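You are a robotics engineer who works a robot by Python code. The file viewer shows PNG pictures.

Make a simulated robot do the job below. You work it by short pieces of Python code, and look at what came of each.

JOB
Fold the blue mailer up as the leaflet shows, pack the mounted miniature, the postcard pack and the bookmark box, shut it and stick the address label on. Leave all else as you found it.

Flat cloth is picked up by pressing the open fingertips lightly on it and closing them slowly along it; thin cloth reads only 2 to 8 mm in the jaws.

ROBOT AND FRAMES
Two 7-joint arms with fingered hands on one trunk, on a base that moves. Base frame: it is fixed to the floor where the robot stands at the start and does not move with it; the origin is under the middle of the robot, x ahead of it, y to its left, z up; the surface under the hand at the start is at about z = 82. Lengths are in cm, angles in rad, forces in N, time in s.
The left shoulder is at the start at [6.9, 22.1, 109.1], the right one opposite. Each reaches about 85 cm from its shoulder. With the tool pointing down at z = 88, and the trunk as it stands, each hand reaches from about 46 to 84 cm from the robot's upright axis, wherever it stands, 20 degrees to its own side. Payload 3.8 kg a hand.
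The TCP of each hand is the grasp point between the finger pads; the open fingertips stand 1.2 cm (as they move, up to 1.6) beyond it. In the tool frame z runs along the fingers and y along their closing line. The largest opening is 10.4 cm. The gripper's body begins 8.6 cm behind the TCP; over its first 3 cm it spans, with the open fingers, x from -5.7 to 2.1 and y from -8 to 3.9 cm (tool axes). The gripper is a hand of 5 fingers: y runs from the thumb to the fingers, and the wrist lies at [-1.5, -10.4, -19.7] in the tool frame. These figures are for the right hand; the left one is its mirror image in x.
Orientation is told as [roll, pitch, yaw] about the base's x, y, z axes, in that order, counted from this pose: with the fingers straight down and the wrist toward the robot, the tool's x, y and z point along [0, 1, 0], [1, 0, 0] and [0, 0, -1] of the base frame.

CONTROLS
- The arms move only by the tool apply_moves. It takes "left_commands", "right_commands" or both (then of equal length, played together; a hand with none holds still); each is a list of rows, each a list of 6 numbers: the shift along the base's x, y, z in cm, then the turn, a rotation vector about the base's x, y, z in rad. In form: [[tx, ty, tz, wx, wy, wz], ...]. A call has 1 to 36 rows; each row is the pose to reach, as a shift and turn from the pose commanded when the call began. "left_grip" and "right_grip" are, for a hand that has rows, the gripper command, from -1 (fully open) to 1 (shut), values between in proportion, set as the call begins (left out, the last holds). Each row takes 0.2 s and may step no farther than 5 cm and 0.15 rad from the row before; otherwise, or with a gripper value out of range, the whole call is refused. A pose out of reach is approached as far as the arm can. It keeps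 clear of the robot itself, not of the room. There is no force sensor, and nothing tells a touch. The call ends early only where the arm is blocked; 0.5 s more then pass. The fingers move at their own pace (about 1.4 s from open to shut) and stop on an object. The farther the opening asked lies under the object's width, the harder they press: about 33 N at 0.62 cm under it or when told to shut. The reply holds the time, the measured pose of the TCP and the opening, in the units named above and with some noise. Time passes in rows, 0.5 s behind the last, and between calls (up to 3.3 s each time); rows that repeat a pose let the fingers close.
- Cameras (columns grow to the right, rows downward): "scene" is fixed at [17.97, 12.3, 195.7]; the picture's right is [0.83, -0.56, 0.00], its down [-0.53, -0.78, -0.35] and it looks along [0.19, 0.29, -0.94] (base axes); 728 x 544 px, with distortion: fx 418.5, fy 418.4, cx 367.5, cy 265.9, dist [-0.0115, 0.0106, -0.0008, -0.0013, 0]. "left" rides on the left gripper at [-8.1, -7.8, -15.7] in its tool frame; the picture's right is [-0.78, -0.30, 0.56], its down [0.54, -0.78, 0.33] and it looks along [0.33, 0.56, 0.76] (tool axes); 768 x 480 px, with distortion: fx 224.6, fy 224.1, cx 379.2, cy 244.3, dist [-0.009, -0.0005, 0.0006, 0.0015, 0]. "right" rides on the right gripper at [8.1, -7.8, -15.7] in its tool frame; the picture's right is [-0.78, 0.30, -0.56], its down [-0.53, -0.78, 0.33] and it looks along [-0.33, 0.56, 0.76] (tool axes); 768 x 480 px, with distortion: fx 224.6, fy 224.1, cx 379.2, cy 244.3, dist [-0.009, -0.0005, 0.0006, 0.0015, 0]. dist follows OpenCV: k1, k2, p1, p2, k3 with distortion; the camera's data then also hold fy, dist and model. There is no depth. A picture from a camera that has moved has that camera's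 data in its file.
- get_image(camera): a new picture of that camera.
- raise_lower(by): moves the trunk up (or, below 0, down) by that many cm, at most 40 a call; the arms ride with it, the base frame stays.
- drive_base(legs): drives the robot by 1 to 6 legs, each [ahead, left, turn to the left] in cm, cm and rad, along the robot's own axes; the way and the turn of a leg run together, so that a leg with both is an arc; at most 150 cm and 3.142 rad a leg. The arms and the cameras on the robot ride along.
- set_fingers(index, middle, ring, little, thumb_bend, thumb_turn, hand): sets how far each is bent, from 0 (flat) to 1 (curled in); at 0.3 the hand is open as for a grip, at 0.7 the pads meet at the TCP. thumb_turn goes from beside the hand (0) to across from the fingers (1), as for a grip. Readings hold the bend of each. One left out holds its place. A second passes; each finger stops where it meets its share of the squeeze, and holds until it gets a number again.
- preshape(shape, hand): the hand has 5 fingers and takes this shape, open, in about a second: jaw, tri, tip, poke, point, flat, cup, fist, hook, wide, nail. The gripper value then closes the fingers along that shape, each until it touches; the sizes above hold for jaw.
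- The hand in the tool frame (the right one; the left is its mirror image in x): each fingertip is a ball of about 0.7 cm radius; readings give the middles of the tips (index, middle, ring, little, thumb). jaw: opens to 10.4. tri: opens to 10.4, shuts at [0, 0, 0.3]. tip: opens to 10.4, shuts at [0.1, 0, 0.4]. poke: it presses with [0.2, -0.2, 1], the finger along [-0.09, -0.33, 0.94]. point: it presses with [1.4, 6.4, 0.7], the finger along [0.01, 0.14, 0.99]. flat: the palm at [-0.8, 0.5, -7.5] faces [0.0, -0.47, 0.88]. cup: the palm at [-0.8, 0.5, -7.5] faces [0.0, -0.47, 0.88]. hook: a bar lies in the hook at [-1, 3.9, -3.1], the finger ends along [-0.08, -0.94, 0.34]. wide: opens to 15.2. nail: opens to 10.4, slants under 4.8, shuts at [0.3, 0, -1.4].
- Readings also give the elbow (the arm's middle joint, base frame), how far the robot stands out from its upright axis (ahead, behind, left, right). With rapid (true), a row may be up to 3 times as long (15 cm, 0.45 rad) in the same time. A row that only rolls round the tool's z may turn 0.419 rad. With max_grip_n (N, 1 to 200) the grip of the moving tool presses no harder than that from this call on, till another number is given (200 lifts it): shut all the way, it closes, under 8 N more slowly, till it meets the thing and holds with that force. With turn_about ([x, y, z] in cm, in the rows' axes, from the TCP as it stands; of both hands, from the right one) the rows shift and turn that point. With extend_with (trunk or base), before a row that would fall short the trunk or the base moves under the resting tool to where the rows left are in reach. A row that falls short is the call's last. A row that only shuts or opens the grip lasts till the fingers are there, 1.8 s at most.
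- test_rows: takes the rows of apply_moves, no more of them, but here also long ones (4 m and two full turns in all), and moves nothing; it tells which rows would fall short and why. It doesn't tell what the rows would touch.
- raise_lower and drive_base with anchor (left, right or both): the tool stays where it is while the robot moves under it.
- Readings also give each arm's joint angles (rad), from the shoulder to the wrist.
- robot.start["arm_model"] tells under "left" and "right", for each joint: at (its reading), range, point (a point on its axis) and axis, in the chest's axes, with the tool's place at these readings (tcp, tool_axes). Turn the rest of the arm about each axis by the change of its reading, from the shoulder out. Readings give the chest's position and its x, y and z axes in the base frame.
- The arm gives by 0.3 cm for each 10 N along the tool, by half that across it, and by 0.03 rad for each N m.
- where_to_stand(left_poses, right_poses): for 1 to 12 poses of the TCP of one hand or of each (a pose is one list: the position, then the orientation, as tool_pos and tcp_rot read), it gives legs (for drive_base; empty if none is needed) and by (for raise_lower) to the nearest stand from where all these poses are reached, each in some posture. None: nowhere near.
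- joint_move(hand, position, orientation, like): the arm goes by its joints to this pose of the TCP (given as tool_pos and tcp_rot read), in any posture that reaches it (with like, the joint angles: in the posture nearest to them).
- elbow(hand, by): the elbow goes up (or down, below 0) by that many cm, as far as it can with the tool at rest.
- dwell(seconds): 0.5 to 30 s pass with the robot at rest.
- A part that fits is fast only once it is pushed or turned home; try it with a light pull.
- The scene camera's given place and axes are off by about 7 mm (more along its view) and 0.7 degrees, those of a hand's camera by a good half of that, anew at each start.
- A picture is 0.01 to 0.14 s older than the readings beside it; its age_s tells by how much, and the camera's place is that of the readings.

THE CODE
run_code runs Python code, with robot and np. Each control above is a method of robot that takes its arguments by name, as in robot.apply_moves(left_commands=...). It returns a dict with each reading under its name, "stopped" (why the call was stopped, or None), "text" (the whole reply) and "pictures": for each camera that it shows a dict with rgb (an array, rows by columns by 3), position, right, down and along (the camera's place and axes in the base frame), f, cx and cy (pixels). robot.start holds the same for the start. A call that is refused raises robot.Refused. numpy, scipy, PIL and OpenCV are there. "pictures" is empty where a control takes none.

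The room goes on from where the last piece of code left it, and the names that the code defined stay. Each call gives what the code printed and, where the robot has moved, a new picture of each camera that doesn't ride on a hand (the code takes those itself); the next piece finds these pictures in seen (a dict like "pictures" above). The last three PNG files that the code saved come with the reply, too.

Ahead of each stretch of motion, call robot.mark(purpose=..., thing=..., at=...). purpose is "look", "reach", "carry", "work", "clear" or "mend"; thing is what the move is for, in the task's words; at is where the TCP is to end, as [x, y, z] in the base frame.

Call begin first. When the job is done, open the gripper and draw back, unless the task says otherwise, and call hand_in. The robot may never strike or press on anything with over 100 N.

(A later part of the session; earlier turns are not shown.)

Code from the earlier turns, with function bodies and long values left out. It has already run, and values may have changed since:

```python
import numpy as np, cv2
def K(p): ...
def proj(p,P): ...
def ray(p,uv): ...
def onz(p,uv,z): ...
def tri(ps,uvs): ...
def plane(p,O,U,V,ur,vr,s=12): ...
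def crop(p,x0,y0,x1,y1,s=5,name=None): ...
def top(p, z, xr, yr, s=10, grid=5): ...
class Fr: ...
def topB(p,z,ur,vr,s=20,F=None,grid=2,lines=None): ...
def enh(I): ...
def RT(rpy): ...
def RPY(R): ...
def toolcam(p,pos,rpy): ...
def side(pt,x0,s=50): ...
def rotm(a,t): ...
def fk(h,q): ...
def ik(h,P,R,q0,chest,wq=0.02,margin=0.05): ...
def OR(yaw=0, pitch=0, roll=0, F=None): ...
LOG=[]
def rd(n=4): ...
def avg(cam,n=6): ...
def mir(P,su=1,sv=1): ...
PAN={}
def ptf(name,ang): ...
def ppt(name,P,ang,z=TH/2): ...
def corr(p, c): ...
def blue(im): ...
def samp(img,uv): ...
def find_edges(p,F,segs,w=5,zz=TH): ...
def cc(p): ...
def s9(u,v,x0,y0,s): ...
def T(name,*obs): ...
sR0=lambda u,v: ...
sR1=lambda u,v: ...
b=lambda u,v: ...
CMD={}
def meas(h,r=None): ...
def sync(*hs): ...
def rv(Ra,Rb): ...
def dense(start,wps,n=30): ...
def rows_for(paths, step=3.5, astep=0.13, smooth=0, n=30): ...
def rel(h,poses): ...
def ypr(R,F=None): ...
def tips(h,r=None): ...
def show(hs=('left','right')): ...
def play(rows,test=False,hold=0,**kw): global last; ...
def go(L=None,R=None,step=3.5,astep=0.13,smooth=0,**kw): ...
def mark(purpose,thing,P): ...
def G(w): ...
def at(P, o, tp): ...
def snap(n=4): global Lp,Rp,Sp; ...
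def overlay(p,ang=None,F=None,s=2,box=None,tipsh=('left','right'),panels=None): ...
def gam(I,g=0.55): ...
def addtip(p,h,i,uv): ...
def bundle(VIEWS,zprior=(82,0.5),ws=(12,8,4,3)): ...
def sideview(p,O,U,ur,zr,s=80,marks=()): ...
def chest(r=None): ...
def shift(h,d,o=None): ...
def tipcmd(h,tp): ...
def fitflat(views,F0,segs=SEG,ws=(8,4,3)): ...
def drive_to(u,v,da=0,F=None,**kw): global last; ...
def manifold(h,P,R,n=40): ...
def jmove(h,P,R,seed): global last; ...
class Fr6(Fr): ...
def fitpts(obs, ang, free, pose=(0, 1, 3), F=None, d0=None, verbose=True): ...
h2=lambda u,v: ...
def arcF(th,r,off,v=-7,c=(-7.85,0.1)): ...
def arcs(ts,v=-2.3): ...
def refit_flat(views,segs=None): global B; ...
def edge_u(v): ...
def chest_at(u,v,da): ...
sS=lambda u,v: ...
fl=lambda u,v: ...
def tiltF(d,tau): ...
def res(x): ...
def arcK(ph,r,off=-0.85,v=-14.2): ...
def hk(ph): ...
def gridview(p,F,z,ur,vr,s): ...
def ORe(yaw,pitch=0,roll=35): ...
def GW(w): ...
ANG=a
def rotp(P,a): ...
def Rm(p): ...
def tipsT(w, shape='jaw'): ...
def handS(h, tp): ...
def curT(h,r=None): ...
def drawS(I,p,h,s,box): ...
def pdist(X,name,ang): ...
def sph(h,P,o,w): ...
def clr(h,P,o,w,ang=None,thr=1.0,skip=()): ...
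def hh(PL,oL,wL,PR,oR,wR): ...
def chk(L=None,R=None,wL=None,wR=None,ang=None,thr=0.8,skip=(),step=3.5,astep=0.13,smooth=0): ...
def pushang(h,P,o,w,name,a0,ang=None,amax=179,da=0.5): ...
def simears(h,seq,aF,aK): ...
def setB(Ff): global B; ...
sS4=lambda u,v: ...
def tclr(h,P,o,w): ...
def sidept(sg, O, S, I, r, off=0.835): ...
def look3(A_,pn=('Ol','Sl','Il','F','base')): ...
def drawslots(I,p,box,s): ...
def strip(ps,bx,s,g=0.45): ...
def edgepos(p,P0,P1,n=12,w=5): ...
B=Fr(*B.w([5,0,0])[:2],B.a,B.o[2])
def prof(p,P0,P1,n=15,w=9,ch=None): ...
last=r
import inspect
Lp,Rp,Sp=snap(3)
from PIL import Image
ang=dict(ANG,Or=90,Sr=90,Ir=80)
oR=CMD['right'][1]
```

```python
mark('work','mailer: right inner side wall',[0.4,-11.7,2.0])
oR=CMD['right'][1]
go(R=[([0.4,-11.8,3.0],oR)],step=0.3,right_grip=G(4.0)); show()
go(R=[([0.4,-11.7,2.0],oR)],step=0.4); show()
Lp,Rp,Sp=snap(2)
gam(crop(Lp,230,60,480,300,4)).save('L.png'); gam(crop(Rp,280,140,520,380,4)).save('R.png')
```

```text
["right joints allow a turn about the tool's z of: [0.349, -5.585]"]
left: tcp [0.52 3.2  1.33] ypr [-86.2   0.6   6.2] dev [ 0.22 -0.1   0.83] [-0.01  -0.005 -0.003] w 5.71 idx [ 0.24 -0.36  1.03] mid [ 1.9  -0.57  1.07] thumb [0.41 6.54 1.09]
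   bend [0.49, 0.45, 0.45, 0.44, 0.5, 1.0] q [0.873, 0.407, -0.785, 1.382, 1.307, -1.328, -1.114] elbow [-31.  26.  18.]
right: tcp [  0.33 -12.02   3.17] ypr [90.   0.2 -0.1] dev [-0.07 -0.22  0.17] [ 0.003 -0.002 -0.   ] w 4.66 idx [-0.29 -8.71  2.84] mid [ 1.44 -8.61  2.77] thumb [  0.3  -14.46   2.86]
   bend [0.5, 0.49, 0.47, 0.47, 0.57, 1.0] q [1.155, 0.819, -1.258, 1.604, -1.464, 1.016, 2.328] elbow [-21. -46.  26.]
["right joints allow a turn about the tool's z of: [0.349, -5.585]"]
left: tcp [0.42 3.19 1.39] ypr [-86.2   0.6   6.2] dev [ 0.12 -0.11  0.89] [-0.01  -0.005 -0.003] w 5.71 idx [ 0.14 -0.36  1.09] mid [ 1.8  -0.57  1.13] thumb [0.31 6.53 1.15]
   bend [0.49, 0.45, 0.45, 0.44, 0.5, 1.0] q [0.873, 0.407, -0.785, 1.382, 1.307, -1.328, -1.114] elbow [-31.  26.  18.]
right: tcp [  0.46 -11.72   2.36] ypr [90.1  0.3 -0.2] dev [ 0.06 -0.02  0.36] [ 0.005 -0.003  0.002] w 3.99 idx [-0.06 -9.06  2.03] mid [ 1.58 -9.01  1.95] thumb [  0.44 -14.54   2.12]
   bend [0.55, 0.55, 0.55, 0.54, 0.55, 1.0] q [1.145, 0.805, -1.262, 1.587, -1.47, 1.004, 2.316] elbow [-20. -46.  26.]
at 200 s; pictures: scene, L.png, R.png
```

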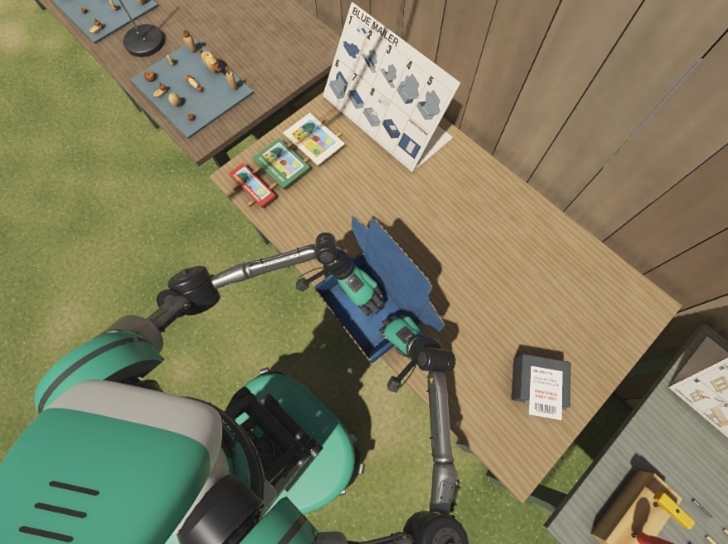

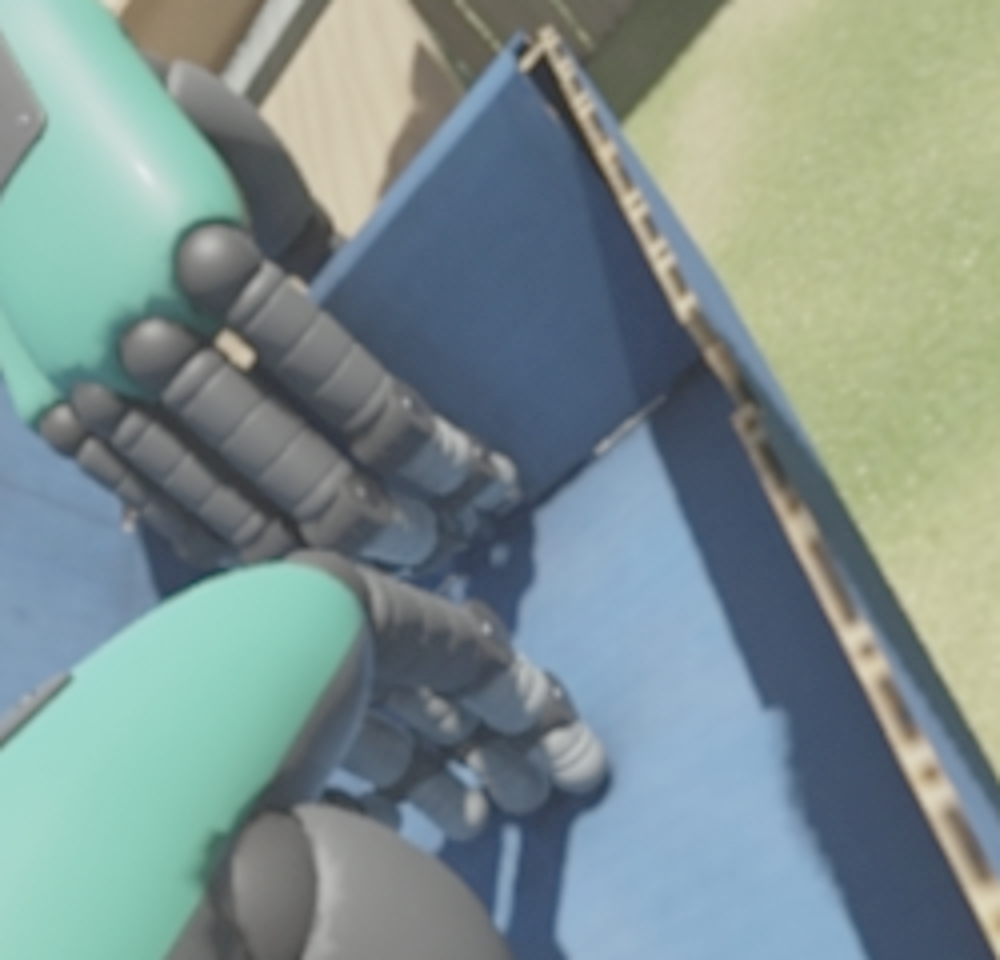

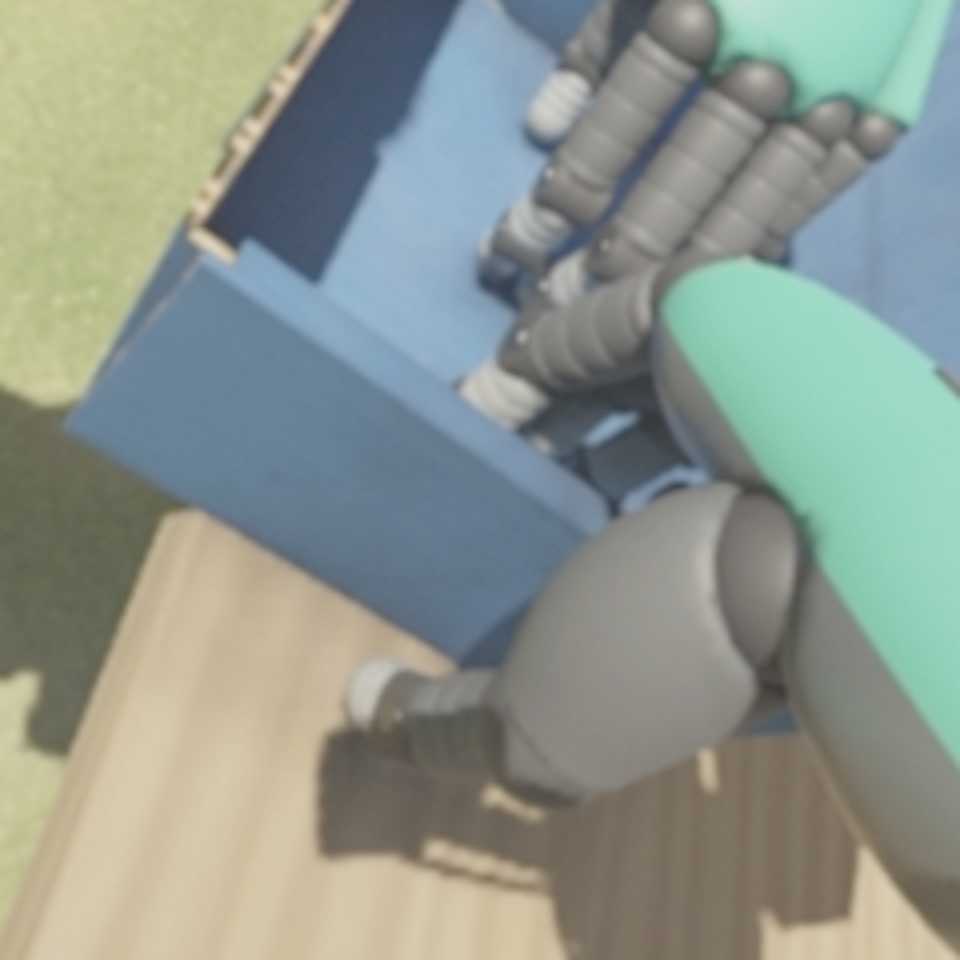

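```python
go(R=[([0.45,-11.65,2.1],oR)],step=0.4,right_grip=1,hold=8); show()
Lp,Rp,Sp=snap(3)
gam(crop(Lp,300,120,440,240,7),0.45).save('L.png'); gam(crop(Rp,280,140,520,380,4)).save('R.png')
```

```text
["right joints allow a turn about the tool's z of: [0.349, -5.585]"]
left: tcp [0.46 3.14 1.39] ypr [-86.2   0.5   6.1] dev [ 0.16 -0.16  0.89] [-0.008 -0.003 -0.003] w 5.82 idx [ 0.24 -0.28  1.09] mid [ 1.84 -0.63  1.12] thumb [0.33 6.82 1.13]
   bend [0.5, 0.45, 0.45, 0.44, 0.49, 1.0] q [0.873, 0.408, -0.784, 1.382, 1.307, -1.328, -1.115] elbow [-31.  26.  18.]
right: tcp [  0.51 -12.19   1.91] ypr [89.9 -0.   0.1] dev [ 0.06 -0.54 -0.19] [ 0.     0.001 -0.002] w 2.04 idx [ -0.12 -10.24   1.73] mid [  1.61 -10.22   1.69] thumb [  0.41 -12.11   2.09]
   bend [0.62, 0.62, 0.61, 0.6, 0.77, 1.0] q [1.143, 0.808, -1.265, 1.581, -1.471, 1.007, 2.313] elbow [-21. -46.  26.]
at 203 s; pictures: scene, L.png, R.png
```

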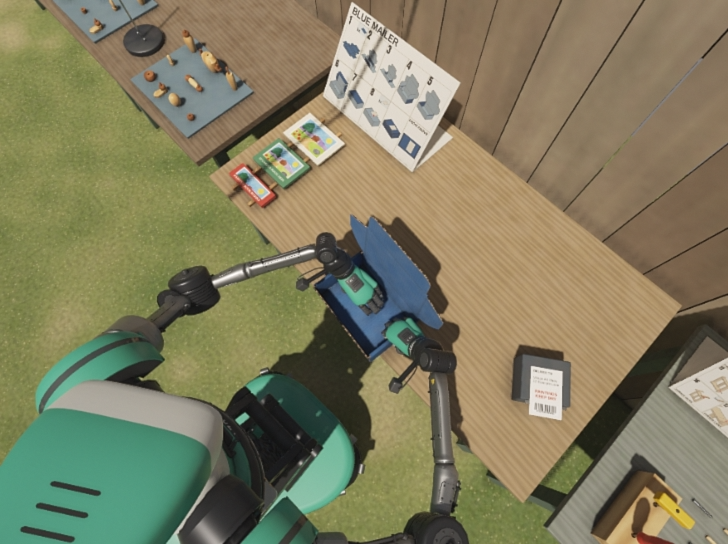

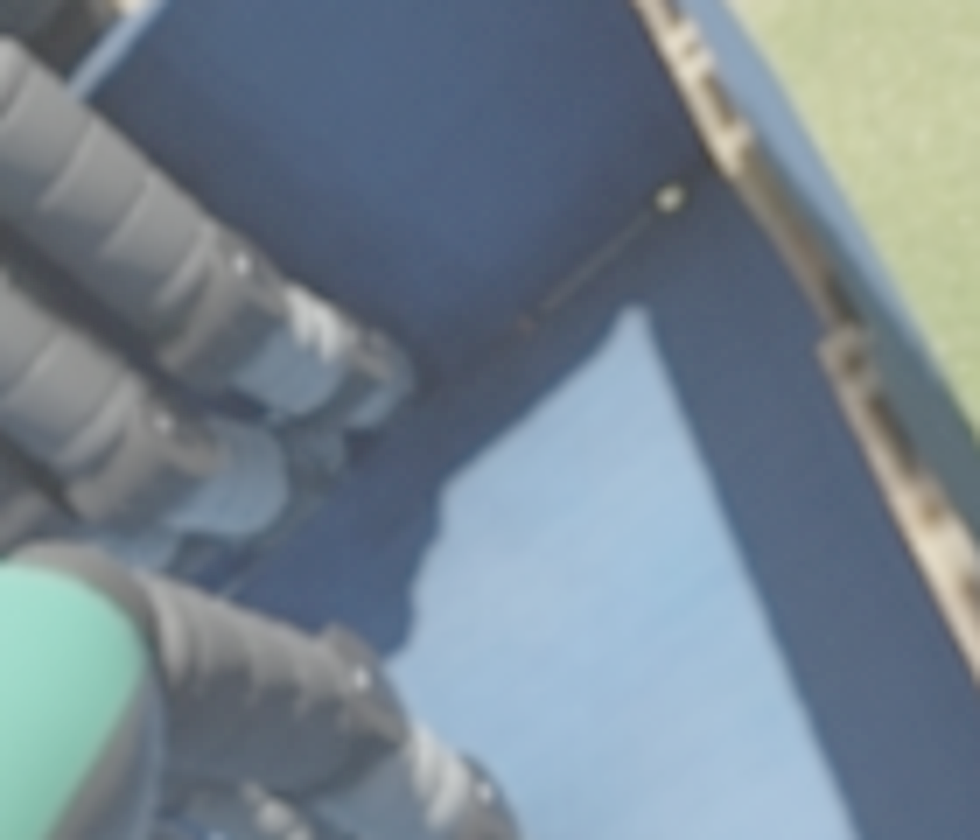

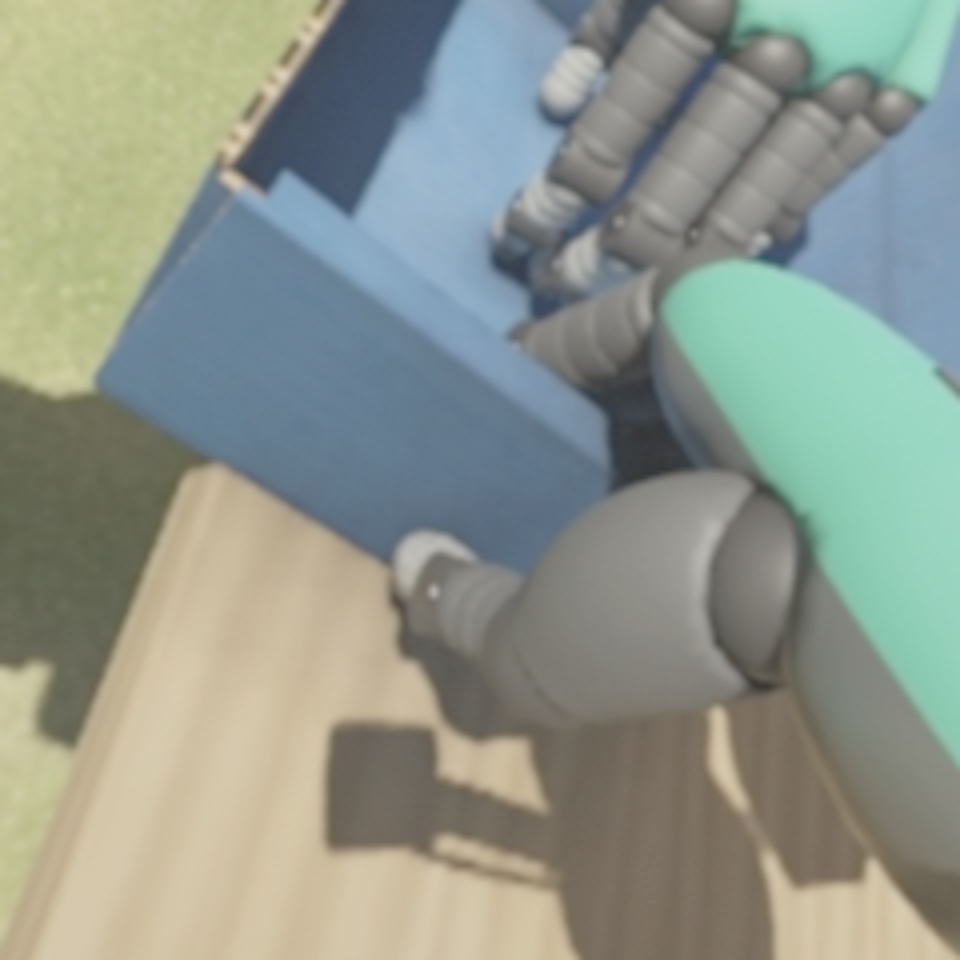

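```python
POKE=np.array([[0.37,-0.01,0.32],[-0.92,-0.42,-4.71],[-2.54,-0.69,-5.53],[-3.75,-0.83,-6.25],[0.59,-0.27,-4.07]])
ANG.update(Or=90,Sr=90,Ir=90)
oL=CMD['left'][1]; oP=OR(-20,33,0)
DU=5.5; DV=0.5
Ppress=at([-4.6,-11.65+DV,8.5],oP,[-0.37,0,0.32])[0]
print(Ppress)
# check in the un-slid frame
Ls=[([0.4,3.2,3.0],oL),([0.0,2.0,10.5],OR(-75,8,4)),(Ppress+[-0.5,6.0,5.0],OR(-35,26,0)),(Ppress+[0,0,2.0],oP)]
Rs=[([0.5,-12.15,2.0],oR)]*4
chk(L=Ls,R=Rs,wL=lambda i: curT('left') if i<5 else POKE,thr=0.8,skip=('Or','Ir','Fer','Ker'))
print(clr('left',Ppress,oP,POKE,thr=1.5),hh(Ppress,oP,POKE,np.array([0.5,-12.15,2.0]),oR,curT('right')),hh(Ppress,oP,POKE,np.array([0.5,-10.3,2.0]),oR,4.0))
```

```text
[ -4.637 -10.743   8.768]
 0 L[0.4 3.1 3.9]  []  R[  0.5 -12.2   2. ]  []   
 1 L[0.2 2.5 7.3]  []  R[  0.5 -12.2   2. ]  []   
 2 L[-0.1  1.9 10.5]  []  R[  0.5 -12.2   2. ]  []   
 3 L[-0.9  0.8 11.1]  []  R[  0.5 -12.2   2. ]  []   
 4 L[-1.8 -0.4 11.7]  []  R[  0.5 -12.2   2. ]  []   
 5 L[-2.7 -1.6 12.2]  []  R[  0.5 -12.2   2. ]  []   
 6 L[-3.6 -2.7 12.8]  []  R[  0.5 -12.2   2. ]  []   
 7 L[-4.5 -3.9 13.3]  []  R[  0.5 -12.2   2. ]  []   
 8 L[-5.1 -5.4 13.4]  []  R[  0.5 -12.2   2. ]  []   
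 9 L[-4.9 -8.1 12.1]  []  R[  0.5 -12.2   2. ]  []   (np.float64(3.1), 'idx', 'palm')
10 L[ -4.6 -10.7  10.8]  []  R[  0.5 -12.2   2. ]  []   (np.float64(1.7), 'idx', 'palm')
left [ 0.45  0.35 -0.96  2.14 -0.2  -1.01  0.71]
right [ 1.17  0.81 -1.3   1.57 -1.45  0.99  2.31]
['Fer:IDXtip 0.48', 'Or:IDXtip 0.53', 'Sr:IDXtip 0.13', 'Ir:IDXtip 0.13'] (np.float64(1.6), 'idx', 'palm') (np.float64(1.3), 'mid', 'palm')
at 203 s; pictures: none, as the robot has not moved
```

```python
mark('work','mailer: slide it fully onto the table',[0.5+DU,-12.15,2.0])
go(L=[([0.4,3.15,2.6],oL)],R=[([0.5,-12.15,2.0],oR)],step=0.8); show()
d=np.array([DU,0,0])
Ls=[(np.array([0.2,2.6,7.0])+0.5*d,oL),(np.array([-0.5,1.5,11.0])+d,OR(-70,10,3)),(Ppress+[-0.5,6.0,5.0]+d,OR(-35,26,0))]
Rs=[(np.array([0.5,-12.15,2.05])+0.5*d,oR),(np.array([0.5,-12.15,2.05])+d,oR),(np.array([0.5,-12.15,2.0])+d,oR)]
go(L=Ls,R=Rs,step=[2.0,2.0,3.0]); 
last=robot.preshape(shape='poke',hand='left'); LOG.append(last)
show()
Lp,Rp,Sp=snap(3)
gam(Image.fromarray(Lp['rgb']).resize((1536,960),Image.BICUBIC),0.6).save('L.png'); gam(Image.fromarray(Rp['rgb']).resize((1536,960),Image.BICUBIC),0.6).save('R.png')
```

```text
["left joints allow a turn about the tool's z of: [2.094, -2.967]", "right joints allow a turn about the tool's z of: [0.349, -5.585]"]
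left: tcp [0.5  3.15 2.76] ypr [-86.1   0.2   5.8] dev [ 0.1  -0.    0.16] [-0.004  0.003 -0.002] w 6.29 idx [ 0.24 -0.8   2.3 ] mid [ 1.88 -0.62  2.47] thumb [0.27 7.1  2.43]
   bend [0.45, 0.45, 0.45, 0.44, 0.46, 0.99] q [0.89, 0.41, -0.78, 1.408, 1.307, -1.356, -1.08] elbow [-31.  26.  18.]
right: tcp [  0.51 -12.25   2.08] ypr [90.2  0.1  0.1] dev [ 0.01 -0.1   0.08] [0.001 0.001 0.004] w 1.57 idx [  0.04 -10.29   1.81] mid [  1.63 -10.33   1.89] thumb [  0.39 -12.04   2.09]
   bend [0.61, 0.61, 0.62, 0.62, 0.73, 1.0] q [1.14, 0.815, -1.262, 1.59, -1.466, 1.007, 2.307] elbow [-21. -46.  26.]
["left joints allow a turn about the tool's z of: [3.491, -1.222]", "right joints allow a turn about the tool's z of: [0.524, -1.047]"]
left: tcp [ 0.52 -4.72 13.85] ypr [-34.9  26.4   0. ] dev [0.16 0.02 0.08] [-0.004 -0.005  0.001] w 0.01 idx [ 1.22 -5.3  13.61] mid [-0.91 -2.69 17.69] thumb [-1.43 -4.56 17.4 ]
   bend [0.66, 0.91, 0.92, 0.92, 1.0, 0.95] q [0.572, 0.377, -0.635, 2.014, 0.565, -1.002, 0.098] elbow [-37.  25.  12.]
right: tcp [  5.84 -12.19   2.1 ] ypr [90.  -0.1  0.1] dev [-0.16 -0.04  0.1 ] [-0.001  0.001  0.001] w 1.26 idx [  5.06 -10.27   1.75] mid [  6.88 -10.41   2.01] thumb [  5.8  -12.08   2.04]
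   bend [0.61, 0.63, 0.63, 0.64, 0.73, 1.0] q [1.19, 0.674, -1.236, 1.302, -1.408, 1.086, 2.157] elbow [-18. -43.  25.]
at 209 s; pictures: scene, L.png, R.png
```

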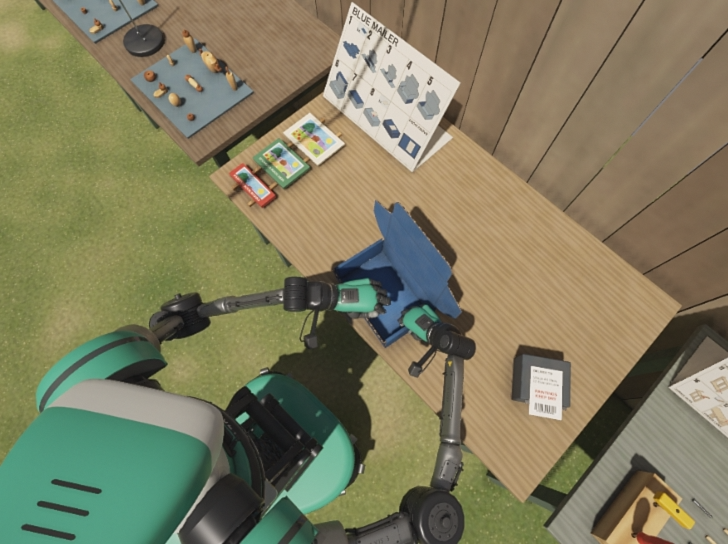

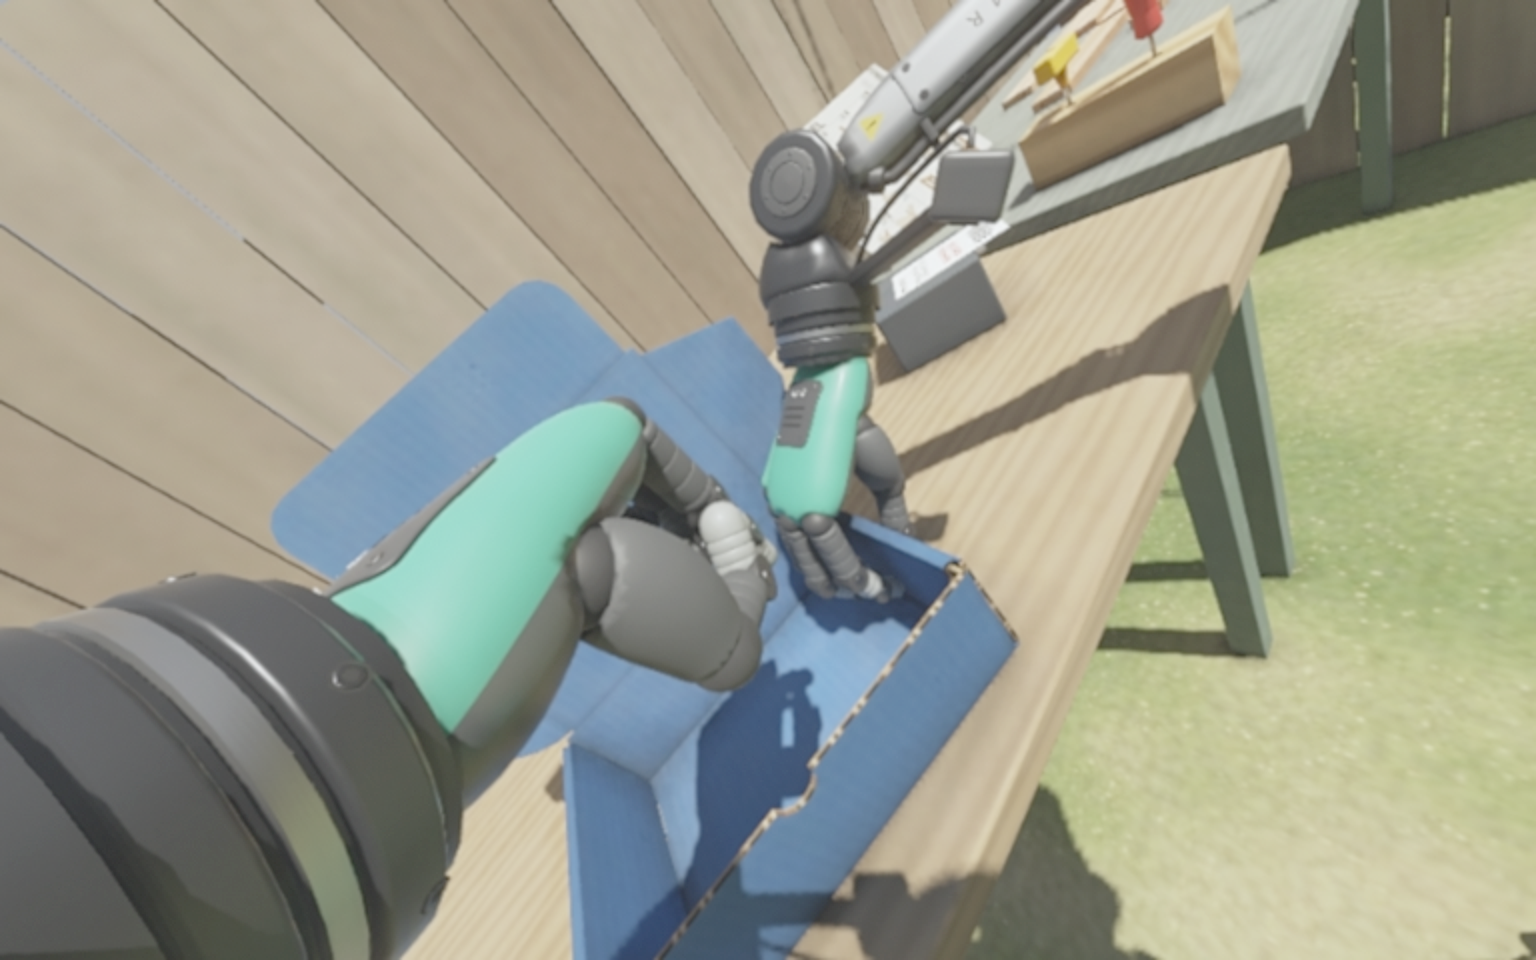

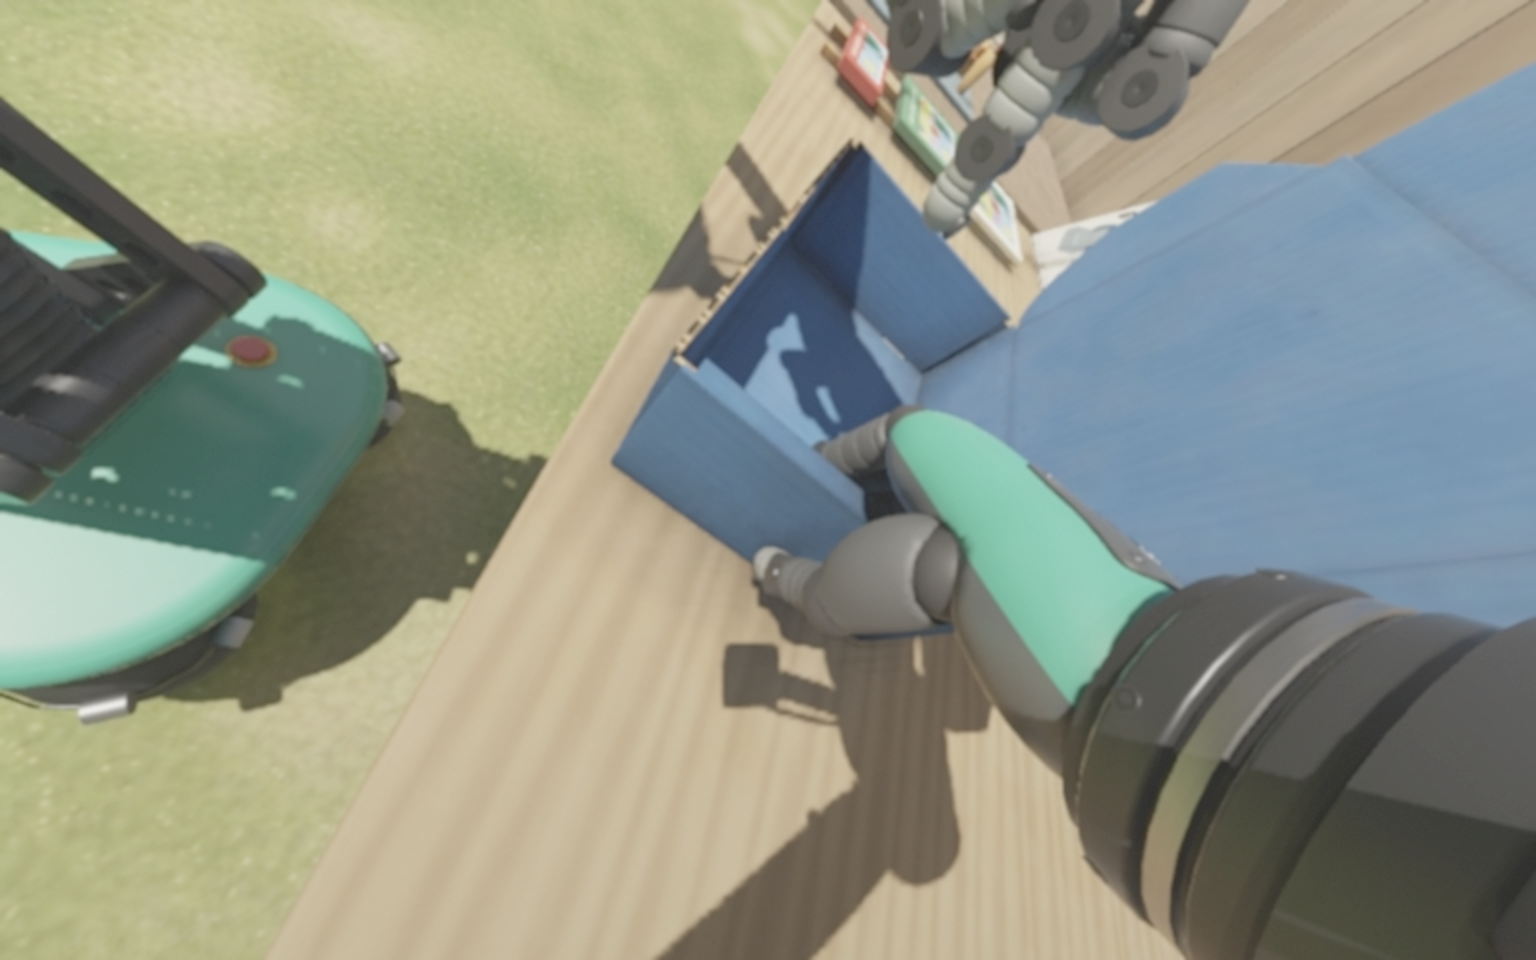

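```python
obs=[(Rp,'Or',(-7.9,-12.25),h2(614,461)),(Rp,'Or',(-7.9,-19.78),h2(677,358)),(Rp,'L',(30.6,11.05),h2(1352,157)),(Rp,'L',(15.35,11.05),h2(1016,328)),(Rp,'Ol',(-7.9,19.78),h2(857,143)),
(Lp,'Or',(-7.9,-12.25),h2(1018,640)),(Lp,'Or',(-7.9,-19.78),h2(966,563)),(Lp,'L',(30.6,-11.05),h2(634,350)),(Lp,'Ol',(7.9,19.78),h2(566,735))]
F1,a1=fitpts(obs,ANG,['K','L'],d0=[5.5,0.5,0,0,0,0])
gam(overlay(Lp,a1,F1,3,(120,120,560,480)),0.7).save('L.png'); gam(overlay(Rp,a1,F1,3,(280,40,768,360)),0.7).save('R.png'); gam(overlay(Sp,a1,F1,5,(310,180,490,380)),0.7).save('S.png')
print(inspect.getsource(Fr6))
```

```text
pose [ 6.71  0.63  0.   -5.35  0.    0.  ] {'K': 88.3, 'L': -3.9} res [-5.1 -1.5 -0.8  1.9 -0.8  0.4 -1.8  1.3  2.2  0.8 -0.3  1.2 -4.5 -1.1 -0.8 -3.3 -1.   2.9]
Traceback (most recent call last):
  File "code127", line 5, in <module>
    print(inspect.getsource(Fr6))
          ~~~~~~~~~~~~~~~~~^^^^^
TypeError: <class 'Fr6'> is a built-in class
at 209 s; pictures: L.png, R.png, S.png
```

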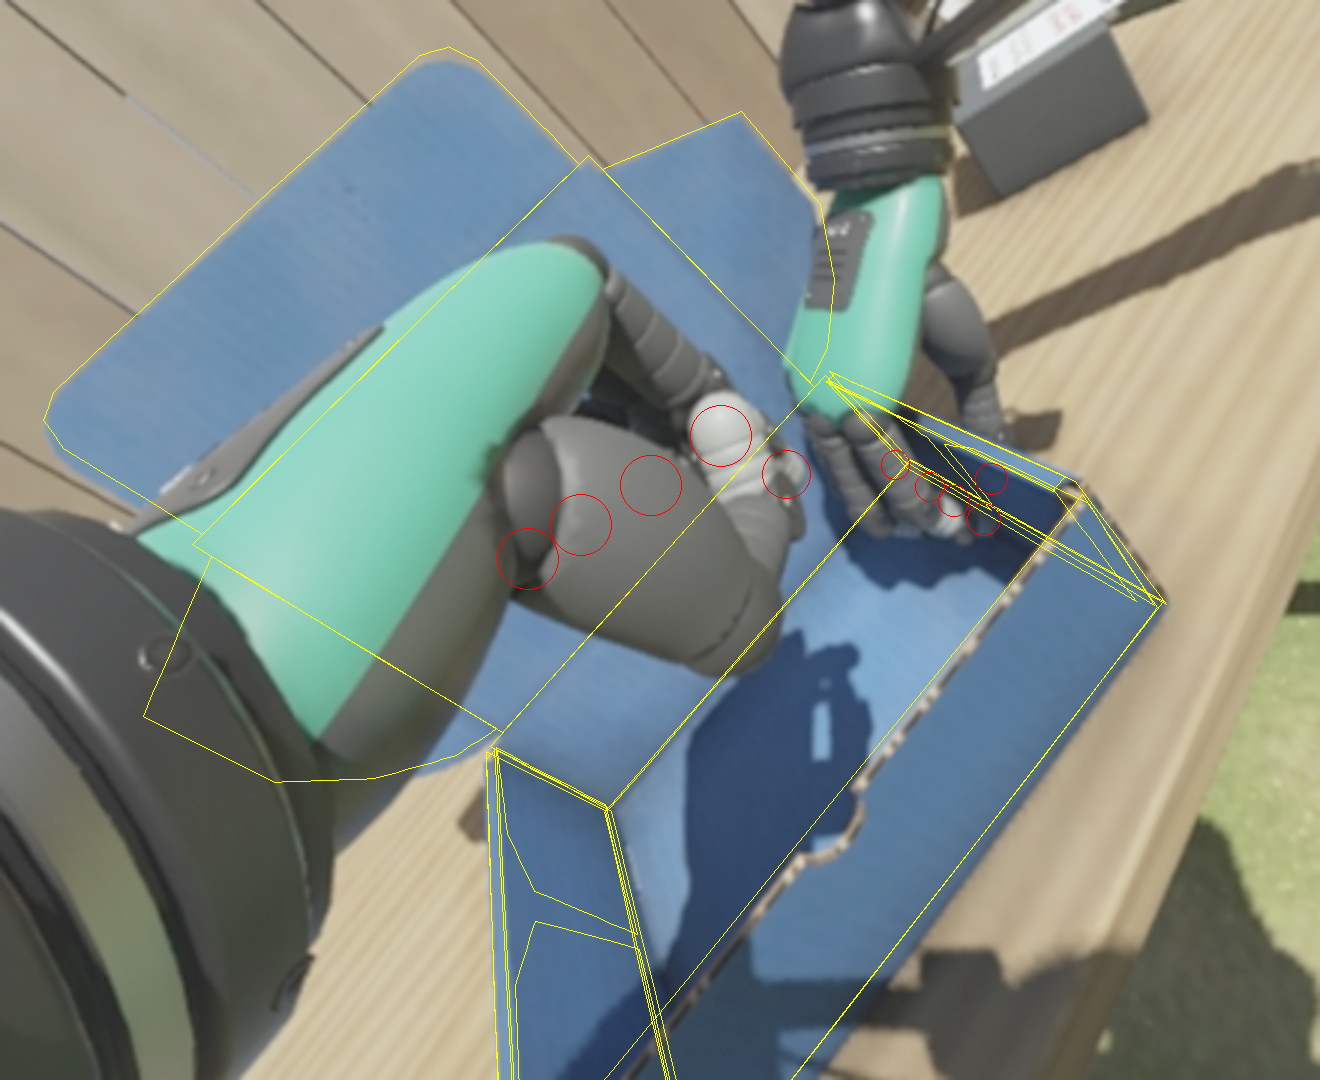

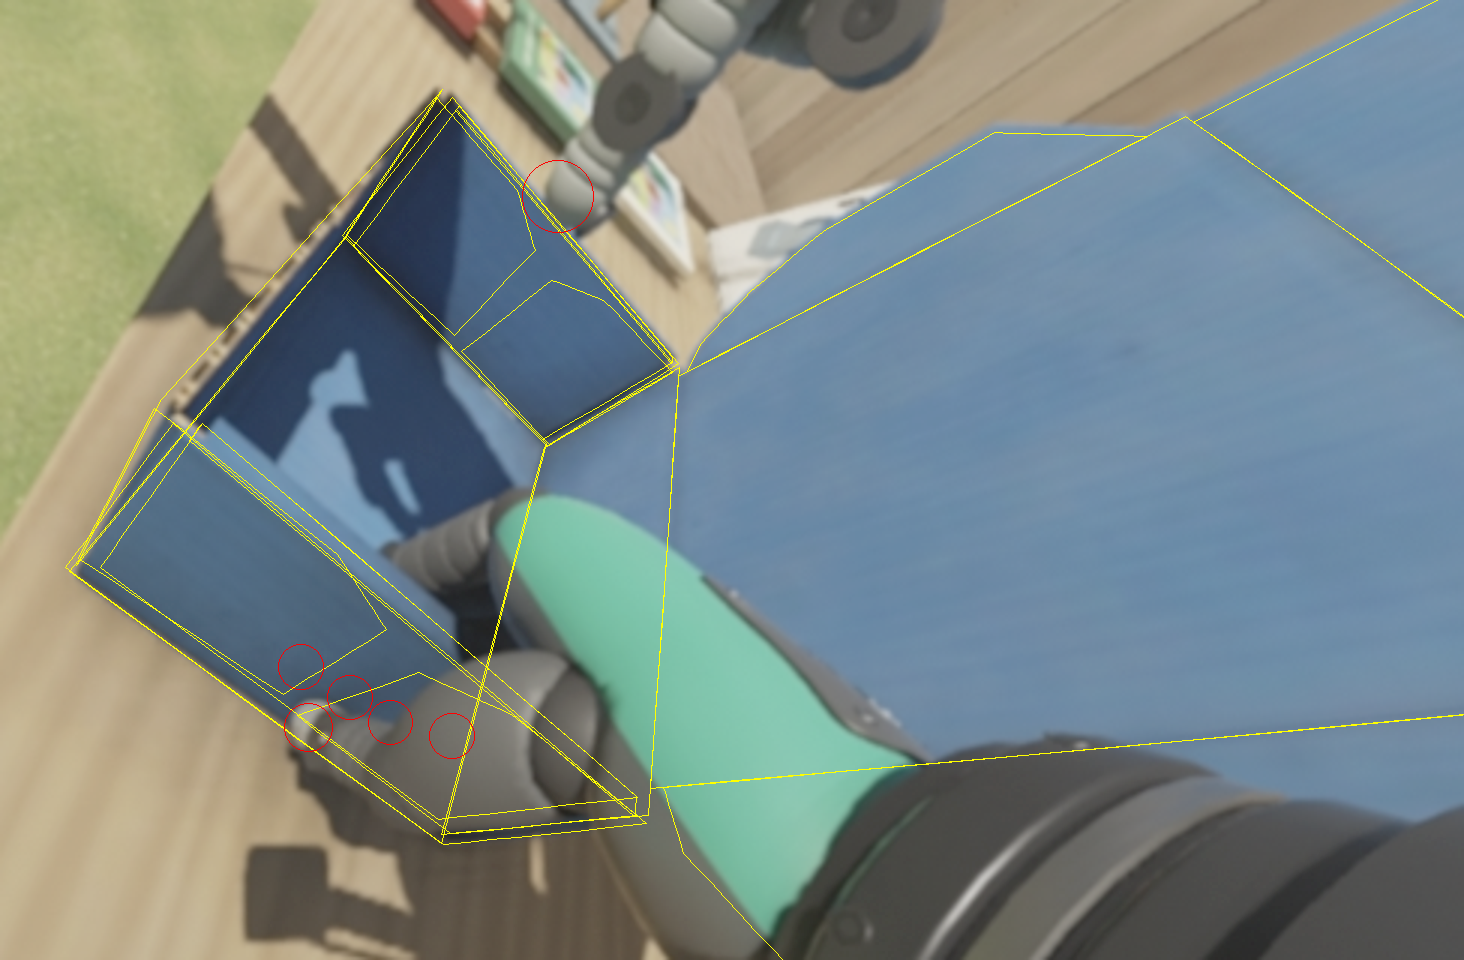

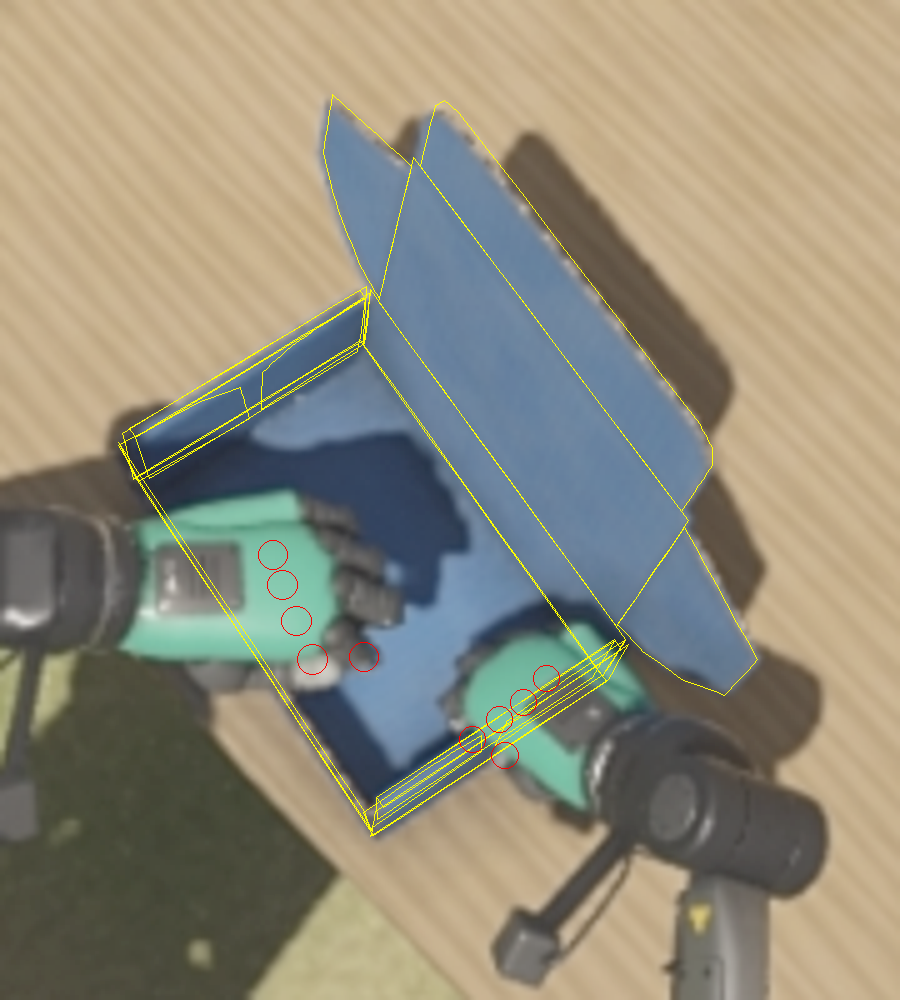

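```python
setB(F1); ANG.update(K=87,L=-3,F=86)
show()
oP=OR(-20,33,0)
Pp=at([-4.7,-11.7,8.5],oP,[-0.37,0,0.32])[0]
print(Pp)
chk(L=[(Pp+[-0.3,2.0,2.6],OR(-23,31,0)),(Pp+[0,0,1.0],oP)],wL=POKE,thr=1.0)
```

```text
left: tcp [-5.66 -5.91 13.85] ypr [-29.6  26.4   0. ] dev [0.16 0.03 0.08] [-0.003 -0.005  0.001] w 0.01 idx [-4.92 -6.41 13.61] mid [-7.28 -4.02 17.69] thumb [-7.62 -5.93 17.4 ]
   bend [0.66, 0.91, 0.92, 0.92, 1.0, 0.95] q [0.572, 0.377, -0.635, 2.014, 0.565, -1.002, 0.098] elbow [-46.  20.  12.]
right: tcp [  0.33 -12.85   2.1 ] ypr [95.4 -0.1  0.1] dev [-0.16 -0.06  0.1 ] [-0.001  0.001  0.001] w 1.26 idx [ -0.63 -11.01   1.75] mid [  1.2  -10.98   2.01] thumb [  0.28 -12.74   2.04]
   bend [0.61, 0.63, 0.63, 0.64, 0.73, 1.0] q [1.19, 0.674, -1.236, 1.302, -1.408, 1.086, 2.157] elbow [-21. -46.  25.]
[ -4.737 -11.293   8.768]
 0 L[-5.2 -8.6 11.8]  []   (np.float64(3.1), 'idx', 'palm')
 1 L[ -4.7 -11.3   9.8]  []   (np.float64(1.8), 'idx', 'palm')
left [ 0.52  0.31 -0.86  1.95  0.02 -0.83  0.52]
at 209 s; pictures: none, as the robot has not moved
```

```python
mark('work','mailer: press right tabs into the slots',Pp+[0,0,-1.2])
go(L=[(Pp+[-0.3,2.0,2.6],OR(-23,31,0)),(Pp+[0,0,1.0],oP)],smooth=8); show(('left',))
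tp=curT('left')[0]*[-1,1,1]; print(tp)
Pp=at([-4.7,-11.68,8.5],oP,tp)[0]
Lq0=avg('left',3); Lq0['rd']=last
go(L=[(Pp+[0,0,-0.1],oP),(Pp+[0,0,-1.25],oP)],step=[0.6,0.3],hold=1); show()
Lp,Rp,Sp=snap(3)
strip([Lq0,Lp],(350,200,500,350),5).save('L.png'); gam(crop(Rp,280,120,480,320,5),0.6).save('R.png')
```

```text
["left joints allow a turn about the tool's z of: [4.014, -0.524]"]
left: tcp [ -4.61 -11.28   9.98] ypr [-19.6  33.2  -0.3] dev [0.13 0.01 0.21] [-0.006 -0.001  0.004] w 0.01 idx [ -4.42 -11.59   9.82] mid [-7.03 -9.47 13.66] thumb [ -7.13 -10.95  13.3 ]
   bend [0.71, 0.93, 0.95, 0.96, 1.0, 1.0] q [0.405, 0.199, -0.742, 1.957, 0.044, -0.836, 0.332] elbow [-48.  14.   9.]
[-0.23  0.15  0.29]
["left joints allow a turn about the tool's z of: [4.189, -0.524]"]
left: tcp [ -4.94 -11.41   8.37] ypr [-19.9  34.1  -0.2] dev [-0.05 -0.04  0.96] [-0.01  -0.017 -0.   ] w 0.01 idx [ -4.46 -11.87   8.31] mid [-7.4  -9.57 12.  ] thumb [ -7.5  -11.06  11.65]
   bend [0.69, 0.93, 0.95, 0.96, 1.0, 1.0] q [0.37, 0.204, -0.747, 1.932, 0.016, -0.771, 0.337] elbow [-49.  14.   9.]
right: tcp [  0.29 -12.84   2.08] ypr [95.4 -0.1  0.1] dev [-0.2  -0.05  0.08] [-0.002  0.001  0.001] w 1.29 idx [ -0.49 -11.09   1.82] mid [  1.28 -10.93   1.9 ] thumb [  0.24 -12.73   2.02]
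   bend [0.62, 0.63, 0.64, 0.64, 0.73, 1.0] q [1.192, 0.672, -1.236, 1.3, -1.408, 1.087, 2.157] elbow [-21. -45.  25.]
at 211 s; pictures: scene, L.png, R.png
```

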